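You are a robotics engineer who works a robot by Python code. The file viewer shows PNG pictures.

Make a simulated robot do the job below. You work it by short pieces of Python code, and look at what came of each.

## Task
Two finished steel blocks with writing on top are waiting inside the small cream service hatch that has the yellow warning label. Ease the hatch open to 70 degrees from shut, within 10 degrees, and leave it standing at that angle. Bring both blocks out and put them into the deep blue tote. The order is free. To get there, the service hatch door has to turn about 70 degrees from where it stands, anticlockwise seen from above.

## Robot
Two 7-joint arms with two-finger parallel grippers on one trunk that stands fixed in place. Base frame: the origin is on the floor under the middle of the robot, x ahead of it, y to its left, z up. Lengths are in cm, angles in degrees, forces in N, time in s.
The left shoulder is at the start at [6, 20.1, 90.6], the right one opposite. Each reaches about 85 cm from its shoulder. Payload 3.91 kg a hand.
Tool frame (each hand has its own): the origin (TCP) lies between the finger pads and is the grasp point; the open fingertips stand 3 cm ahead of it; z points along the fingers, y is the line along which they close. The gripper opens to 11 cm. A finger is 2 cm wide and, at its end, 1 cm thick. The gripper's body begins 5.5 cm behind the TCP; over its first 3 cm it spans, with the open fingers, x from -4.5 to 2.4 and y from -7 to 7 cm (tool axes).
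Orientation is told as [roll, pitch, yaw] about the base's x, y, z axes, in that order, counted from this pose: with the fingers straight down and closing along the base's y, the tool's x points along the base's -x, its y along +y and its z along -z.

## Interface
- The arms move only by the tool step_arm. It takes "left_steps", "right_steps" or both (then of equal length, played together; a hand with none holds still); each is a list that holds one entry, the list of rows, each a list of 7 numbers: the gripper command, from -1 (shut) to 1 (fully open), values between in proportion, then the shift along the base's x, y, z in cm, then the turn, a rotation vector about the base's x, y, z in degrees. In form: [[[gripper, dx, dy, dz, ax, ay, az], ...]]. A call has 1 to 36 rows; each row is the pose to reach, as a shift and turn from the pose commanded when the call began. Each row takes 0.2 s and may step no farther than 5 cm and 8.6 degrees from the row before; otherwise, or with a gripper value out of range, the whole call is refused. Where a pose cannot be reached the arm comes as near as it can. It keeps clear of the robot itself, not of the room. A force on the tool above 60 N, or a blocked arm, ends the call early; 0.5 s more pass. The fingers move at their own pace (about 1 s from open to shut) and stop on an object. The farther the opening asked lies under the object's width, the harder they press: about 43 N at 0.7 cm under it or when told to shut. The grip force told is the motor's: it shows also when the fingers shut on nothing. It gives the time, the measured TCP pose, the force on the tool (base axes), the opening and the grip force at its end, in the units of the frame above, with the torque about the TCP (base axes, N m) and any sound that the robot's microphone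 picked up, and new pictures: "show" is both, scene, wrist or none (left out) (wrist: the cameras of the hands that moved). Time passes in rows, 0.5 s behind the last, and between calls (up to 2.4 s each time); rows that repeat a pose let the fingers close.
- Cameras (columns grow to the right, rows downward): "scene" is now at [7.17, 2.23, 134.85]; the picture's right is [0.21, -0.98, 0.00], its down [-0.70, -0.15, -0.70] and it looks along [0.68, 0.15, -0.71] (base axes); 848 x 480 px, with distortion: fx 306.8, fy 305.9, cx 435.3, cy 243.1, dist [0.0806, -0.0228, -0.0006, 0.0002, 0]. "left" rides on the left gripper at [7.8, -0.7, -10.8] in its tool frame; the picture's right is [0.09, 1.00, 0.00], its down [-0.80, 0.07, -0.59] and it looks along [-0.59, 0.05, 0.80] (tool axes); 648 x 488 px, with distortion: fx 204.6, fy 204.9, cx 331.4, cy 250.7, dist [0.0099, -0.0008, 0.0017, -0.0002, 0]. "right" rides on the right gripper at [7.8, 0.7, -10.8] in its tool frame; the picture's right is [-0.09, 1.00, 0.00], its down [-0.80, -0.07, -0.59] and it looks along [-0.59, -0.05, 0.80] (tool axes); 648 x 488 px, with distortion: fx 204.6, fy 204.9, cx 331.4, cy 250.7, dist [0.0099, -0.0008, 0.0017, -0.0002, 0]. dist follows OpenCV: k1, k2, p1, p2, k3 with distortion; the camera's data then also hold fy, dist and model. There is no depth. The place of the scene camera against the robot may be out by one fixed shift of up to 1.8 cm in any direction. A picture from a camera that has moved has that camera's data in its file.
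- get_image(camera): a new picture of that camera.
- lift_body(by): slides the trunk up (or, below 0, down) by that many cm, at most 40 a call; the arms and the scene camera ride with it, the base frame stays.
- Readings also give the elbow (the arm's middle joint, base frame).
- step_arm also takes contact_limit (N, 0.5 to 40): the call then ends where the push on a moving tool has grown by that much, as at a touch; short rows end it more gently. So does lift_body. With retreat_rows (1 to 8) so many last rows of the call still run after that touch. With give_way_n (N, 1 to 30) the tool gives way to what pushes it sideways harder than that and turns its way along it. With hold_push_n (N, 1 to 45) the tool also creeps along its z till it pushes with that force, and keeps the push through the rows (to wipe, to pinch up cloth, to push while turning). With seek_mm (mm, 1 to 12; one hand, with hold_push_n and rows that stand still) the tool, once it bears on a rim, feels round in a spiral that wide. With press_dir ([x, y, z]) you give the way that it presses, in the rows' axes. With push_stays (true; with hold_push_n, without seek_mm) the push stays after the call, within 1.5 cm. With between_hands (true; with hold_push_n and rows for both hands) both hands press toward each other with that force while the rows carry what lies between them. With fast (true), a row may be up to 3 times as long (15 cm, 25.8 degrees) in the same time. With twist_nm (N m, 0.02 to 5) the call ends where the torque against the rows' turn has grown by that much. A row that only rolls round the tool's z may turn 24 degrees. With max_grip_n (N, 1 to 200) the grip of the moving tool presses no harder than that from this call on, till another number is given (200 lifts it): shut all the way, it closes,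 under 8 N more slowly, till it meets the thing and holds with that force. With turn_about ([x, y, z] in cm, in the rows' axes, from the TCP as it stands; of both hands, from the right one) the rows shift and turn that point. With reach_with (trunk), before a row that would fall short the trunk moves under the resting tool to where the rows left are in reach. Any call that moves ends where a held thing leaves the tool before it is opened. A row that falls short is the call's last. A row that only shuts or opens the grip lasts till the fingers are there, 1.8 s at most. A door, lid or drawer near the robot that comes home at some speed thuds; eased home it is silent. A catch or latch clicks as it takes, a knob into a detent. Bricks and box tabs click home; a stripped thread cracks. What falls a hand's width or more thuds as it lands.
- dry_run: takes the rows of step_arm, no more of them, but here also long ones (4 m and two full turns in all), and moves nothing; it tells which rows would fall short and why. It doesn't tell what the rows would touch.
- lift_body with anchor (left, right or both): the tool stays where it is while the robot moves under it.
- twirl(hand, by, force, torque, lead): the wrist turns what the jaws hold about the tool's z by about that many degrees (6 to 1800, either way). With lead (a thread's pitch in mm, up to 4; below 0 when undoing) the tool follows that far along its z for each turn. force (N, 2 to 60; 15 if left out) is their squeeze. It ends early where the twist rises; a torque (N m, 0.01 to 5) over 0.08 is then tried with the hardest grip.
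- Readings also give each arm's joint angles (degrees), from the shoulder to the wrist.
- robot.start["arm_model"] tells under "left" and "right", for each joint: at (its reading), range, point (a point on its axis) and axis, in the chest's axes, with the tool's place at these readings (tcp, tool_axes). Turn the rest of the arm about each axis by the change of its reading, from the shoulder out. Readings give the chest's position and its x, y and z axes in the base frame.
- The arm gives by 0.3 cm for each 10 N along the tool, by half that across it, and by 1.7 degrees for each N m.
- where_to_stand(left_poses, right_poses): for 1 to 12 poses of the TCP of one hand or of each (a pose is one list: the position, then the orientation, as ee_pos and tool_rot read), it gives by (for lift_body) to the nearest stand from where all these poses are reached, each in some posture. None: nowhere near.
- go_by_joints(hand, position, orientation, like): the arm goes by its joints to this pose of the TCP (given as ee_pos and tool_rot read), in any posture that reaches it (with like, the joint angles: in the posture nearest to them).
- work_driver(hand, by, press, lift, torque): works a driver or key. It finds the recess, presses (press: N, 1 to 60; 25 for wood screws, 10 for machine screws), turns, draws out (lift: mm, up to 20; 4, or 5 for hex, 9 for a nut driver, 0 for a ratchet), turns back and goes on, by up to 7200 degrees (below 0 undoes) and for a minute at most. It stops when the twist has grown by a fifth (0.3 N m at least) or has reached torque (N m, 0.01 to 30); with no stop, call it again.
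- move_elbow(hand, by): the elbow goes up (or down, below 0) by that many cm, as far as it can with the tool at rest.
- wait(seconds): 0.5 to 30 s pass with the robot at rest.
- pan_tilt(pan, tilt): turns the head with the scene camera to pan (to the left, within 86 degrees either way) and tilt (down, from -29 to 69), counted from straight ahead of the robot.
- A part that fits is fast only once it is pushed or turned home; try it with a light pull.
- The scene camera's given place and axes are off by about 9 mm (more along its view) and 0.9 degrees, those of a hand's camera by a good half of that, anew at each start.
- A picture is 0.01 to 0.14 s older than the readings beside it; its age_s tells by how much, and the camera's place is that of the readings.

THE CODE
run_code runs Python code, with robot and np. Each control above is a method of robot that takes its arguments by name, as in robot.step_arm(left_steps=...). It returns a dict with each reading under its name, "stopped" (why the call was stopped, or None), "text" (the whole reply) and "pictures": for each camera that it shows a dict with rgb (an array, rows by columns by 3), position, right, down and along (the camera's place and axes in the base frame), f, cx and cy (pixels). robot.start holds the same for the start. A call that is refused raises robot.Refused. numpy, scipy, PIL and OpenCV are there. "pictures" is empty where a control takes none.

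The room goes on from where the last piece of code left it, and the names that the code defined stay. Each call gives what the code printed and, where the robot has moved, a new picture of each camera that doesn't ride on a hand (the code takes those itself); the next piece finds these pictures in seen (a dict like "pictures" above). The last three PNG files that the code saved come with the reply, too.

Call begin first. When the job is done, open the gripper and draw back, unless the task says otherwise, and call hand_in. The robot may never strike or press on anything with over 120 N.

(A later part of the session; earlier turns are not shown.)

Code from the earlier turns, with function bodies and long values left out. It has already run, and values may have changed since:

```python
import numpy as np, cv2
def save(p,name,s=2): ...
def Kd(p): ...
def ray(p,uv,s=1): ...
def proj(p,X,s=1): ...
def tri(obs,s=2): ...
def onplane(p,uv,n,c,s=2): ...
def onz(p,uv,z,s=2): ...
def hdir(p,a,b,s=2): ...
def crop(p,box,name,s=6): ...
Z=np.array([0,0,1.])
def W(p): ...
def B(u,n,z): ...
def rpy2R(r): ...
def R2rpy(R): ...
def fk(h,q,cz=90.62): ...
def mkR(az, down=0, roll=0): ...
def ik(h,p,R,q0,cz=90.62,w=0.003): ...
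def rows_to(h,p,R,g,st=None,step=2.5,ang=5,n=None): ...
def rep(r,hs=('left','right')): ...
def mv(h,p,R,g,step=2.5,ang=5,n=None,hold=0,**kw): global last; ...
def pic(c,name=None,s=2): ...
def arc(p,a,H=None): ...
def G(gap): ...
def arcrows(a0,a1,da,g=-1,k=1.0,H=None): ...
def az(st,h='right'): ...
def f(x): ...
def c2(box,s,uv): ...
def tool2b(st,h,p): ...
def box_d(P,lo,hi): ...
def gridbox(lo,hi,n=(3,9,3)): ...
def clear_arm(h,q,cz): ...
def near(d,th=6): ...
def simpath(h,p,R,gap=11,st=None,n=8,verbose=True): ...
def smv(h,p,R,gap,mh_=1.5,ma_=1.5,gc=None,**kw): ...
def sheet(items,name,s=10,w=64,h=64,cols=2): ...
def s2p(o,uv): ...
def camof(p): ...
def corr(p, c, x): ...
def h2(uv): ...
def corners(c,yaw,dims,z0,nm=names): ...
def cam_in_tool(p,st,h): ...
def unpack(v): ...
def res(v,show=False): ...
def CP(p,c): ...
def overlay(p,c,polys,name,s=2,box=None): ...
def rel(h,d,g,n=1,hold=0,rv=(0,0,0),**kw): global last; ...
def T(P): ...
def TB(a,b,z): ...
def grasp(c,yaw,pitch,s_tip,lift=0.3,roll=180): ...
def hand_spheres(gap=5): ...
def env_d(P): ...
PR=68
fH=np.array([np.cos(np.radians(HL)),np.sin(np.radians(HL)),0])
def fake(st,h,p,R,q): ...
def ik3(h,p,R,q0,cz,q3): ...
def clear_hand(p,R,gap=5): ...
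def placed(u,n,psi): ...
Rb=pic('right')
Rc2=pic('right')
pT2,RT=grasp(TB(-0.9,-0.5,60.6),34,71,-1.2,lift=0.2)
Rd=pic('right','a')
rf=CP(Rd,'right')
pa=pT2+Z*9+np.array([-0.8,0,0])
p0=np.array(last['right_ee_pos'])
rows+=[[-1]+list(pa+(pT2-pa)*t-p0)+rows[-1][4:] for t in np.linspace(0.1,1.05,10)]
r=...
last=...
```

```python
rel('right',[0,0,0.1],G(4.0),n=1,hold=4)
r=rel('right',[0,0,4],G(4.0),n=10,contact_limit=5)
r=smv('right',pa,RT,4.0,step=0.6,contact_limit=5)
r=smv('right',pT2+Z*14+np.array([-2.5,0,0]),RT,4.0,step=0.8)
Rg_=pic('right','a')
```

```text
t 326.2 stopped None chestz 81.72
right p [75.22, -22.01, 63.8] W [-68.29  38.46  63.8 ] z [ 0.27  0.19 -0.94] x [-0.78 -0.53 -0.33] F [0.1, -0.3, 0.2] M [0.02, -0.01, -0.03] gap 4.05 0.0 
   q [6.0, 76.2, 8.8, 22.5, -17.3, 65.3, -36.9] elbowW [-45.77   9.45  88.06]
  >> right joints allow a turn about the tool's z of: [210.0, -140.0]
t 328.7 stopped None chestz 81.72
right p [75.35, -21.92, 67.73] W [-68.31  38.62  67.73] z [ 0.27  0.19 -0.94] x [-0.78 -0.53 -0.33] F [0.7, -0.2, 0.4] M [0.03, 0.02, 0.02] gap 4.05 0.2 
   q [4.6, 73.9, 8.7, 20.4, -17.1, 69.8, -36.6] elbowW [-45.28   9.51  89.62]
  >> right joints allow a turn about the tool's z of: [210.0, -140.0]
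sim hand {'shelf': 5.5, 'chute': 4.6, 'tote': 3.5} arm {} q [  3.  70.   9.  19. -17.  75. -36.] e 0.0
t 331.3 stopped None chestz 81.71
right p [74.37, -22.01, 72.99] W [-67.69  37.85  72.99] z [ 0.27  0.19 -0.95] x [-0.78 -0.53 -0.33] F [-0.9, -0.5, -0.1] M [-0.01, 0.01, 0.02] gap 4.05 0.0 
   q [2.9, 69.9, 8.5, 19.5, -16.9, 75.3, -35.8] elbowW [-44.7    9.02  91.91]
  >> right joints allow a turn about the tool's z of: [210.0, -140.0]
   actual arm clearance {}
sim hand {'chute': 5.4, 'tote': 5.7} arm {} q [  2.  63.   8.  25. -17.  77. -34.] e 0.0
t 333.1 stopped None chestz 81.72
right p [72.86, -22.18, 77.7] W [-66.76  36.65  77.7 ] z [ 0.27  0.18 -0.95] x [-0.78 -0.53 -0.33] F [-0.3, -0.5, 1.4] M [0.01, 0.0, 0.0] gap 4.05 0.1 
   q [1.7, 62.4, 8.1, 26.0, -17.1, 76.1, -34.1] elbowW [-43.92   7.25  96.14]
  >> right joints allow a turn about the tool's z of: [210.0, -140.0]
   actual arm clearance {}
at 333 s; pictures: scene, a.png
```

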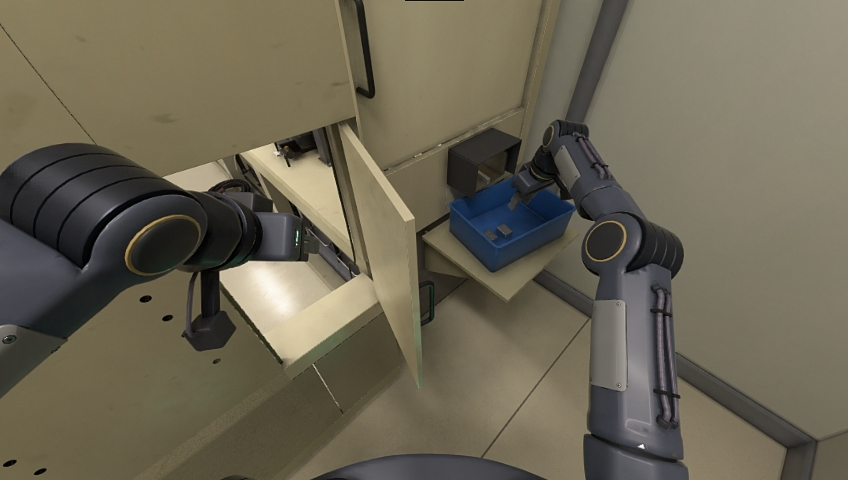

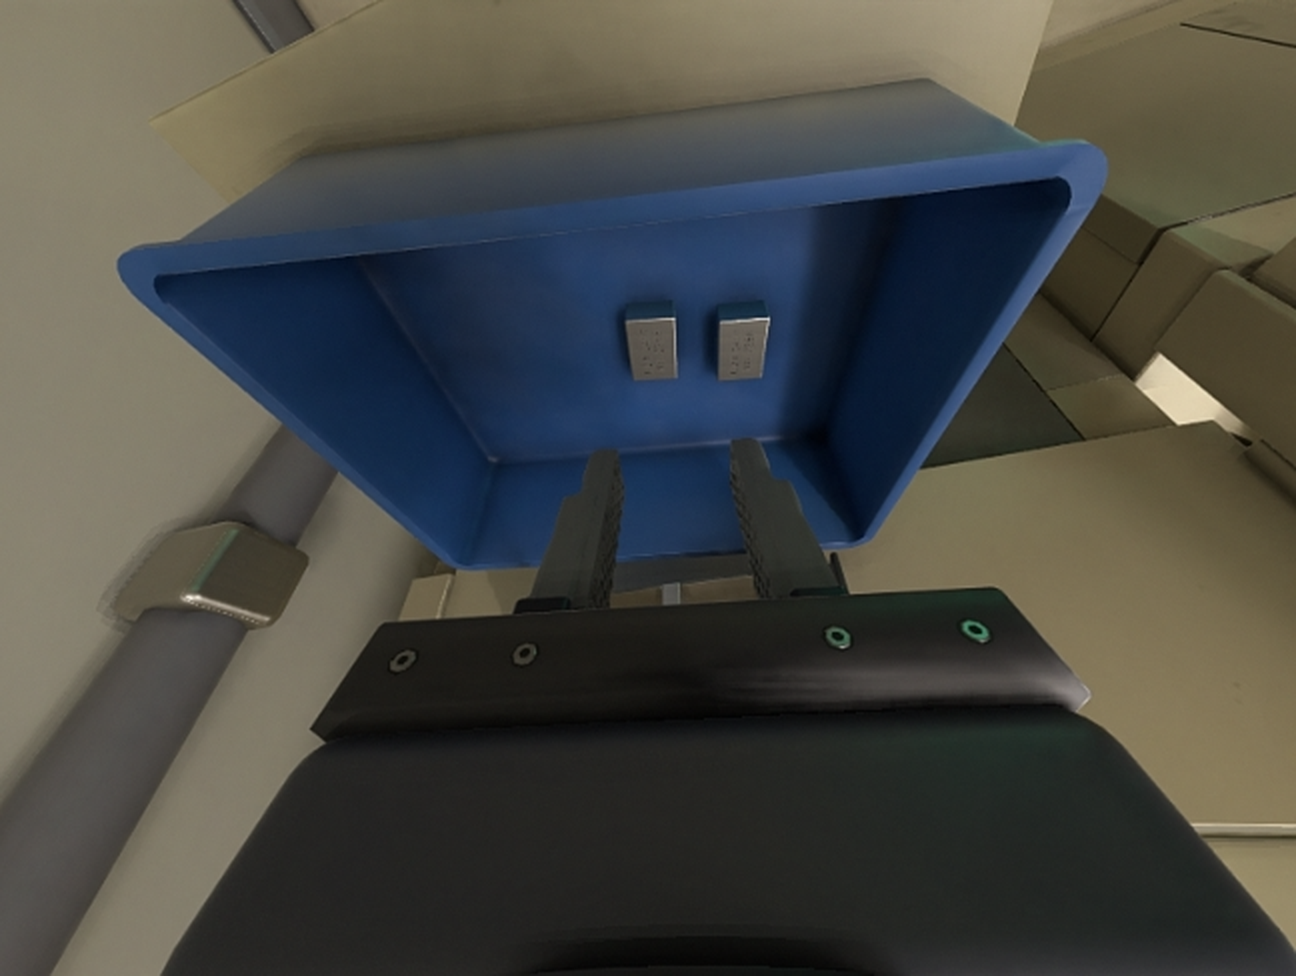

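```python
smv('right',[45,-32,100],mkR(30,75,180),11,step=1.2,ang=3)
smv('left',B(2,33,103),mkR(10,80,180),11,mh_=4,ma_=4,step=1.0,ang=2.5)
last=robot.pan_tilt(pan=10,tilt=48)
last=robot.wait(seconds=3); rep(last)
Sf=pic('scene','a'); crop(Sf,(290,70,490,250),'b.png',6)
```

```text
sim hand {} arm {} q [  7.   7.   8.  70. -13.  90. -34.] e 0.0
t 340.1 stopped None chestz 81.79
right p [45.04, -31.94, 100.03] W [-54.32   9.93 100.03] z [ 0.22  0.13 -0.97] x [-0.84 -0.48 -0.26] F [0.1, -0.2, -0.5] M [-0.02, 0.0, -0.02] gap 10.98 0.0 
   q [7.0, 6.9, 7.2, 69.7, -12.9, 90.2, -33.7] elbowW [-29.96 -15.25 113.  ]
  >> right joints allow a turn about the tool's z of: [200.0, -140.0]
   actual arm clearance {}
sim hand {} arm {} q [ -9. -25.  16.  96. -18. 106.  27.] e 0.0
t 343.1 stopped None chestz 81.79
left p [22.17, 24.47, 103.09] W [  2.03  32.96 103.09] z [ 0.18  0.03 -0.98] x [-0.97 -0.17 -0.18] F [0.4, 0.1, -0.1] M [-0.06, -0.01, -0.05] gap 11.01 0.1 
   q [-8.8, -25.1, 16.3, 96.0, -17.8, 106.5, 26.2] elbowW [ 28.97  16.69 109.71]
  >> left joints allow a turn about the tool's z of: [220.0, -190.0]
   actual arm clearance {}
t 347.2 stopped None chestz 81.79
left p [22.19, 24.46, 103.07] W [  2.01  32.96 103.07] z [ 0.17  0.03 -0.98] x [-0.97 -0.17 -0.18] F [0.7, 0.8, 0.1] M [-0.01, 0.02, 0.02] gap 11.01 0.1 
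   q [-8.8, -25.0, 16.3, 96.0, -17.8, 106.4, 26.3] elbowW [ 29.27  17.02 109.74]
right p [45.05, -31.9, 100.09] W [-54.29   9.96 100.09] z [ 0.22  0.13 -0.97] x [-0.84 -0.48 -0.26] F [0.3, 0.1, -0.1] M [0.02, -0.01, 0.01] gap 10.98 0.0 
   q [7.0, 6.8, 7.1, 69.9, -12.8, 90.1, -33.7] elbowW [-29.96 -15.25 113.  ]
at 347 s; pictures: scene, a.png, b.png
```

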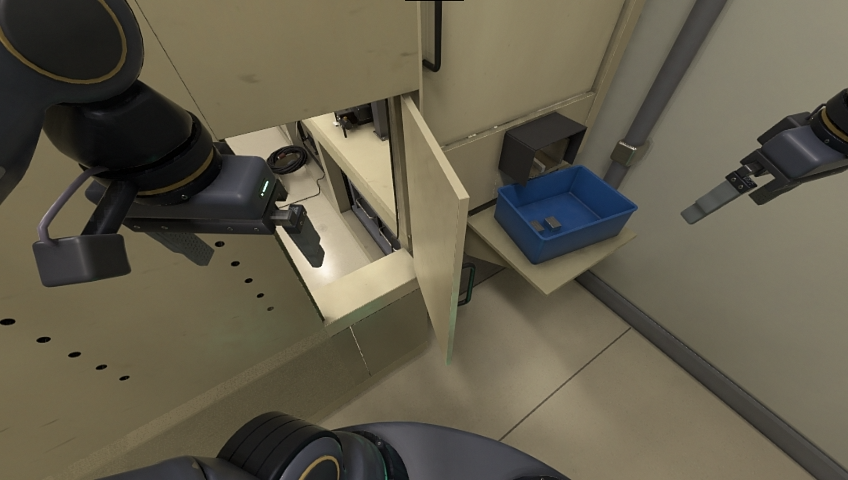

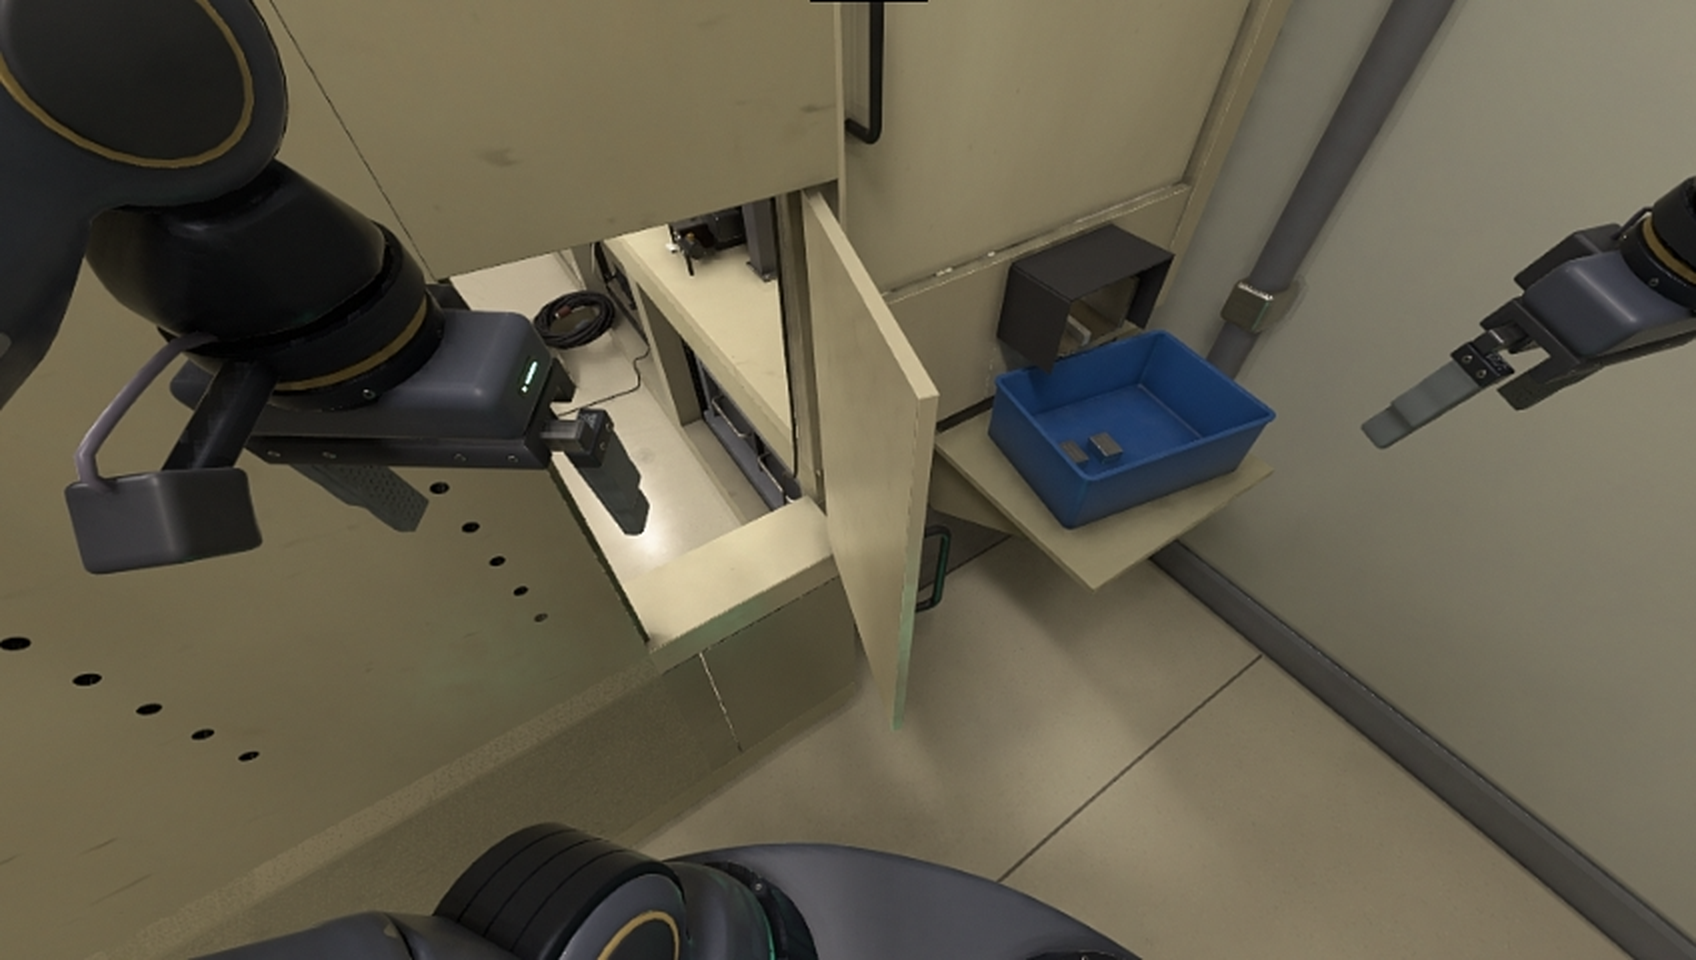

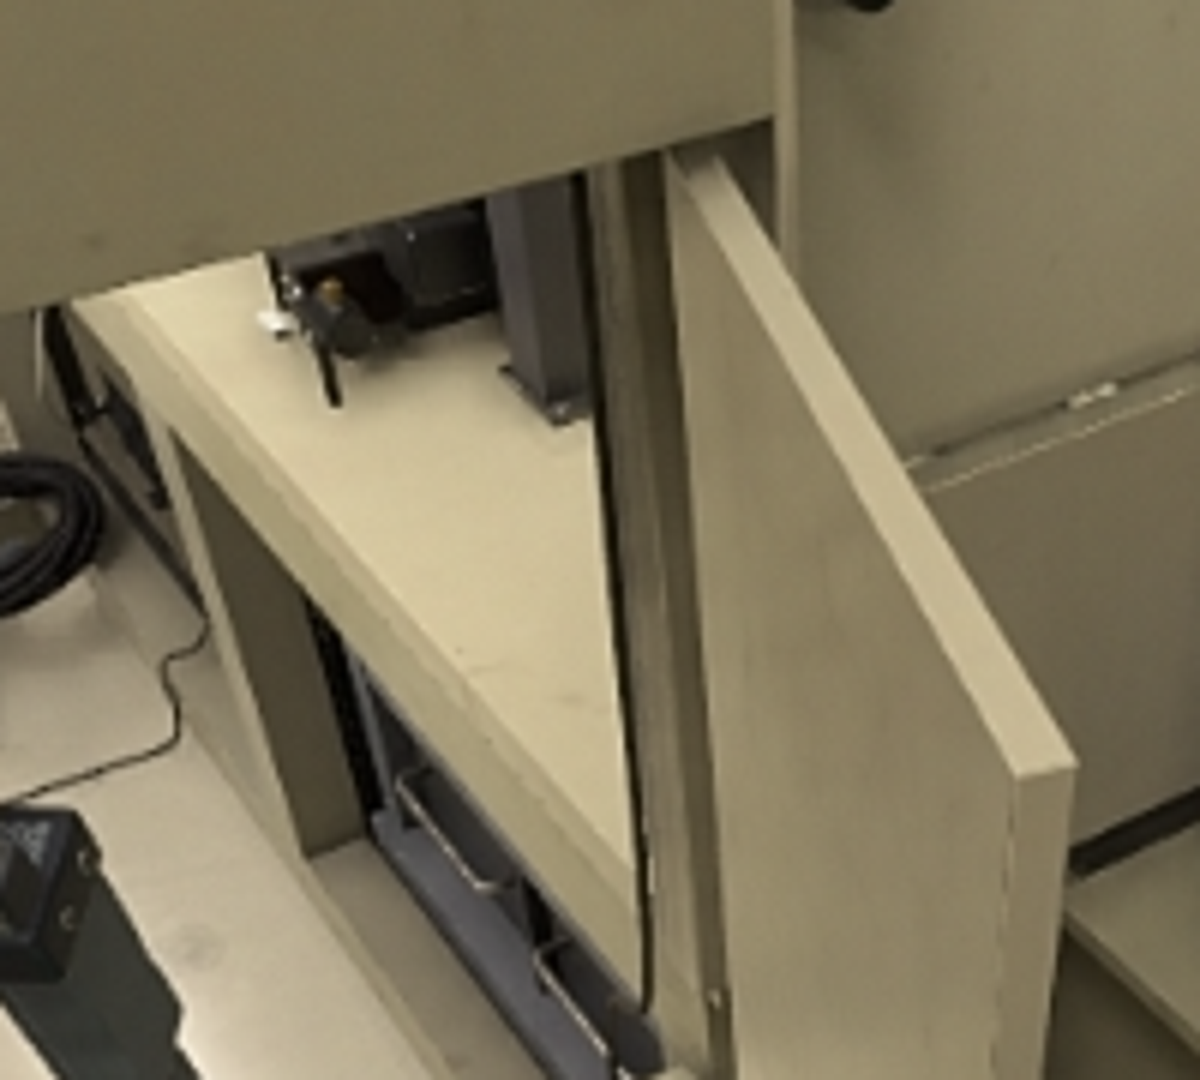

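```python
sf=CP(Sf,'scene'); bx=(290,70)
wall=hdir(sf,c2(bx,6,(0,312)),c2(bx,6,(772,119)),1)
d1=hdir(sf,c2(bx,6,(690,190)),c2(bx,6,(1016,778)),1); d2=hdir(sf,c2(bx,6,(722,165)),c2(bx,6,(1076,765)),1)
print('wall',wall,'door angle',d1+180-wall,d2+180-wall)
print([T(onz(sf,uv,71.1)) for uv in [(1090,481),(997,379),(1275,415),(1163,332)]])
```

```text
wall 134.03136123277048 door angle 74.09111597204429 74.06779702979264
[array([-14.61, -11.08,  71.1 ]), array([-14.55,  10.94,  71.1 ]), array([ 14.98, -10.67,  71.1 ]), array([14.92, 10.72, 71.1 ])]
at 347 s; pictures: none, as the robot has not moved
```

Request:
hand_in()

```text
Handed in.
```

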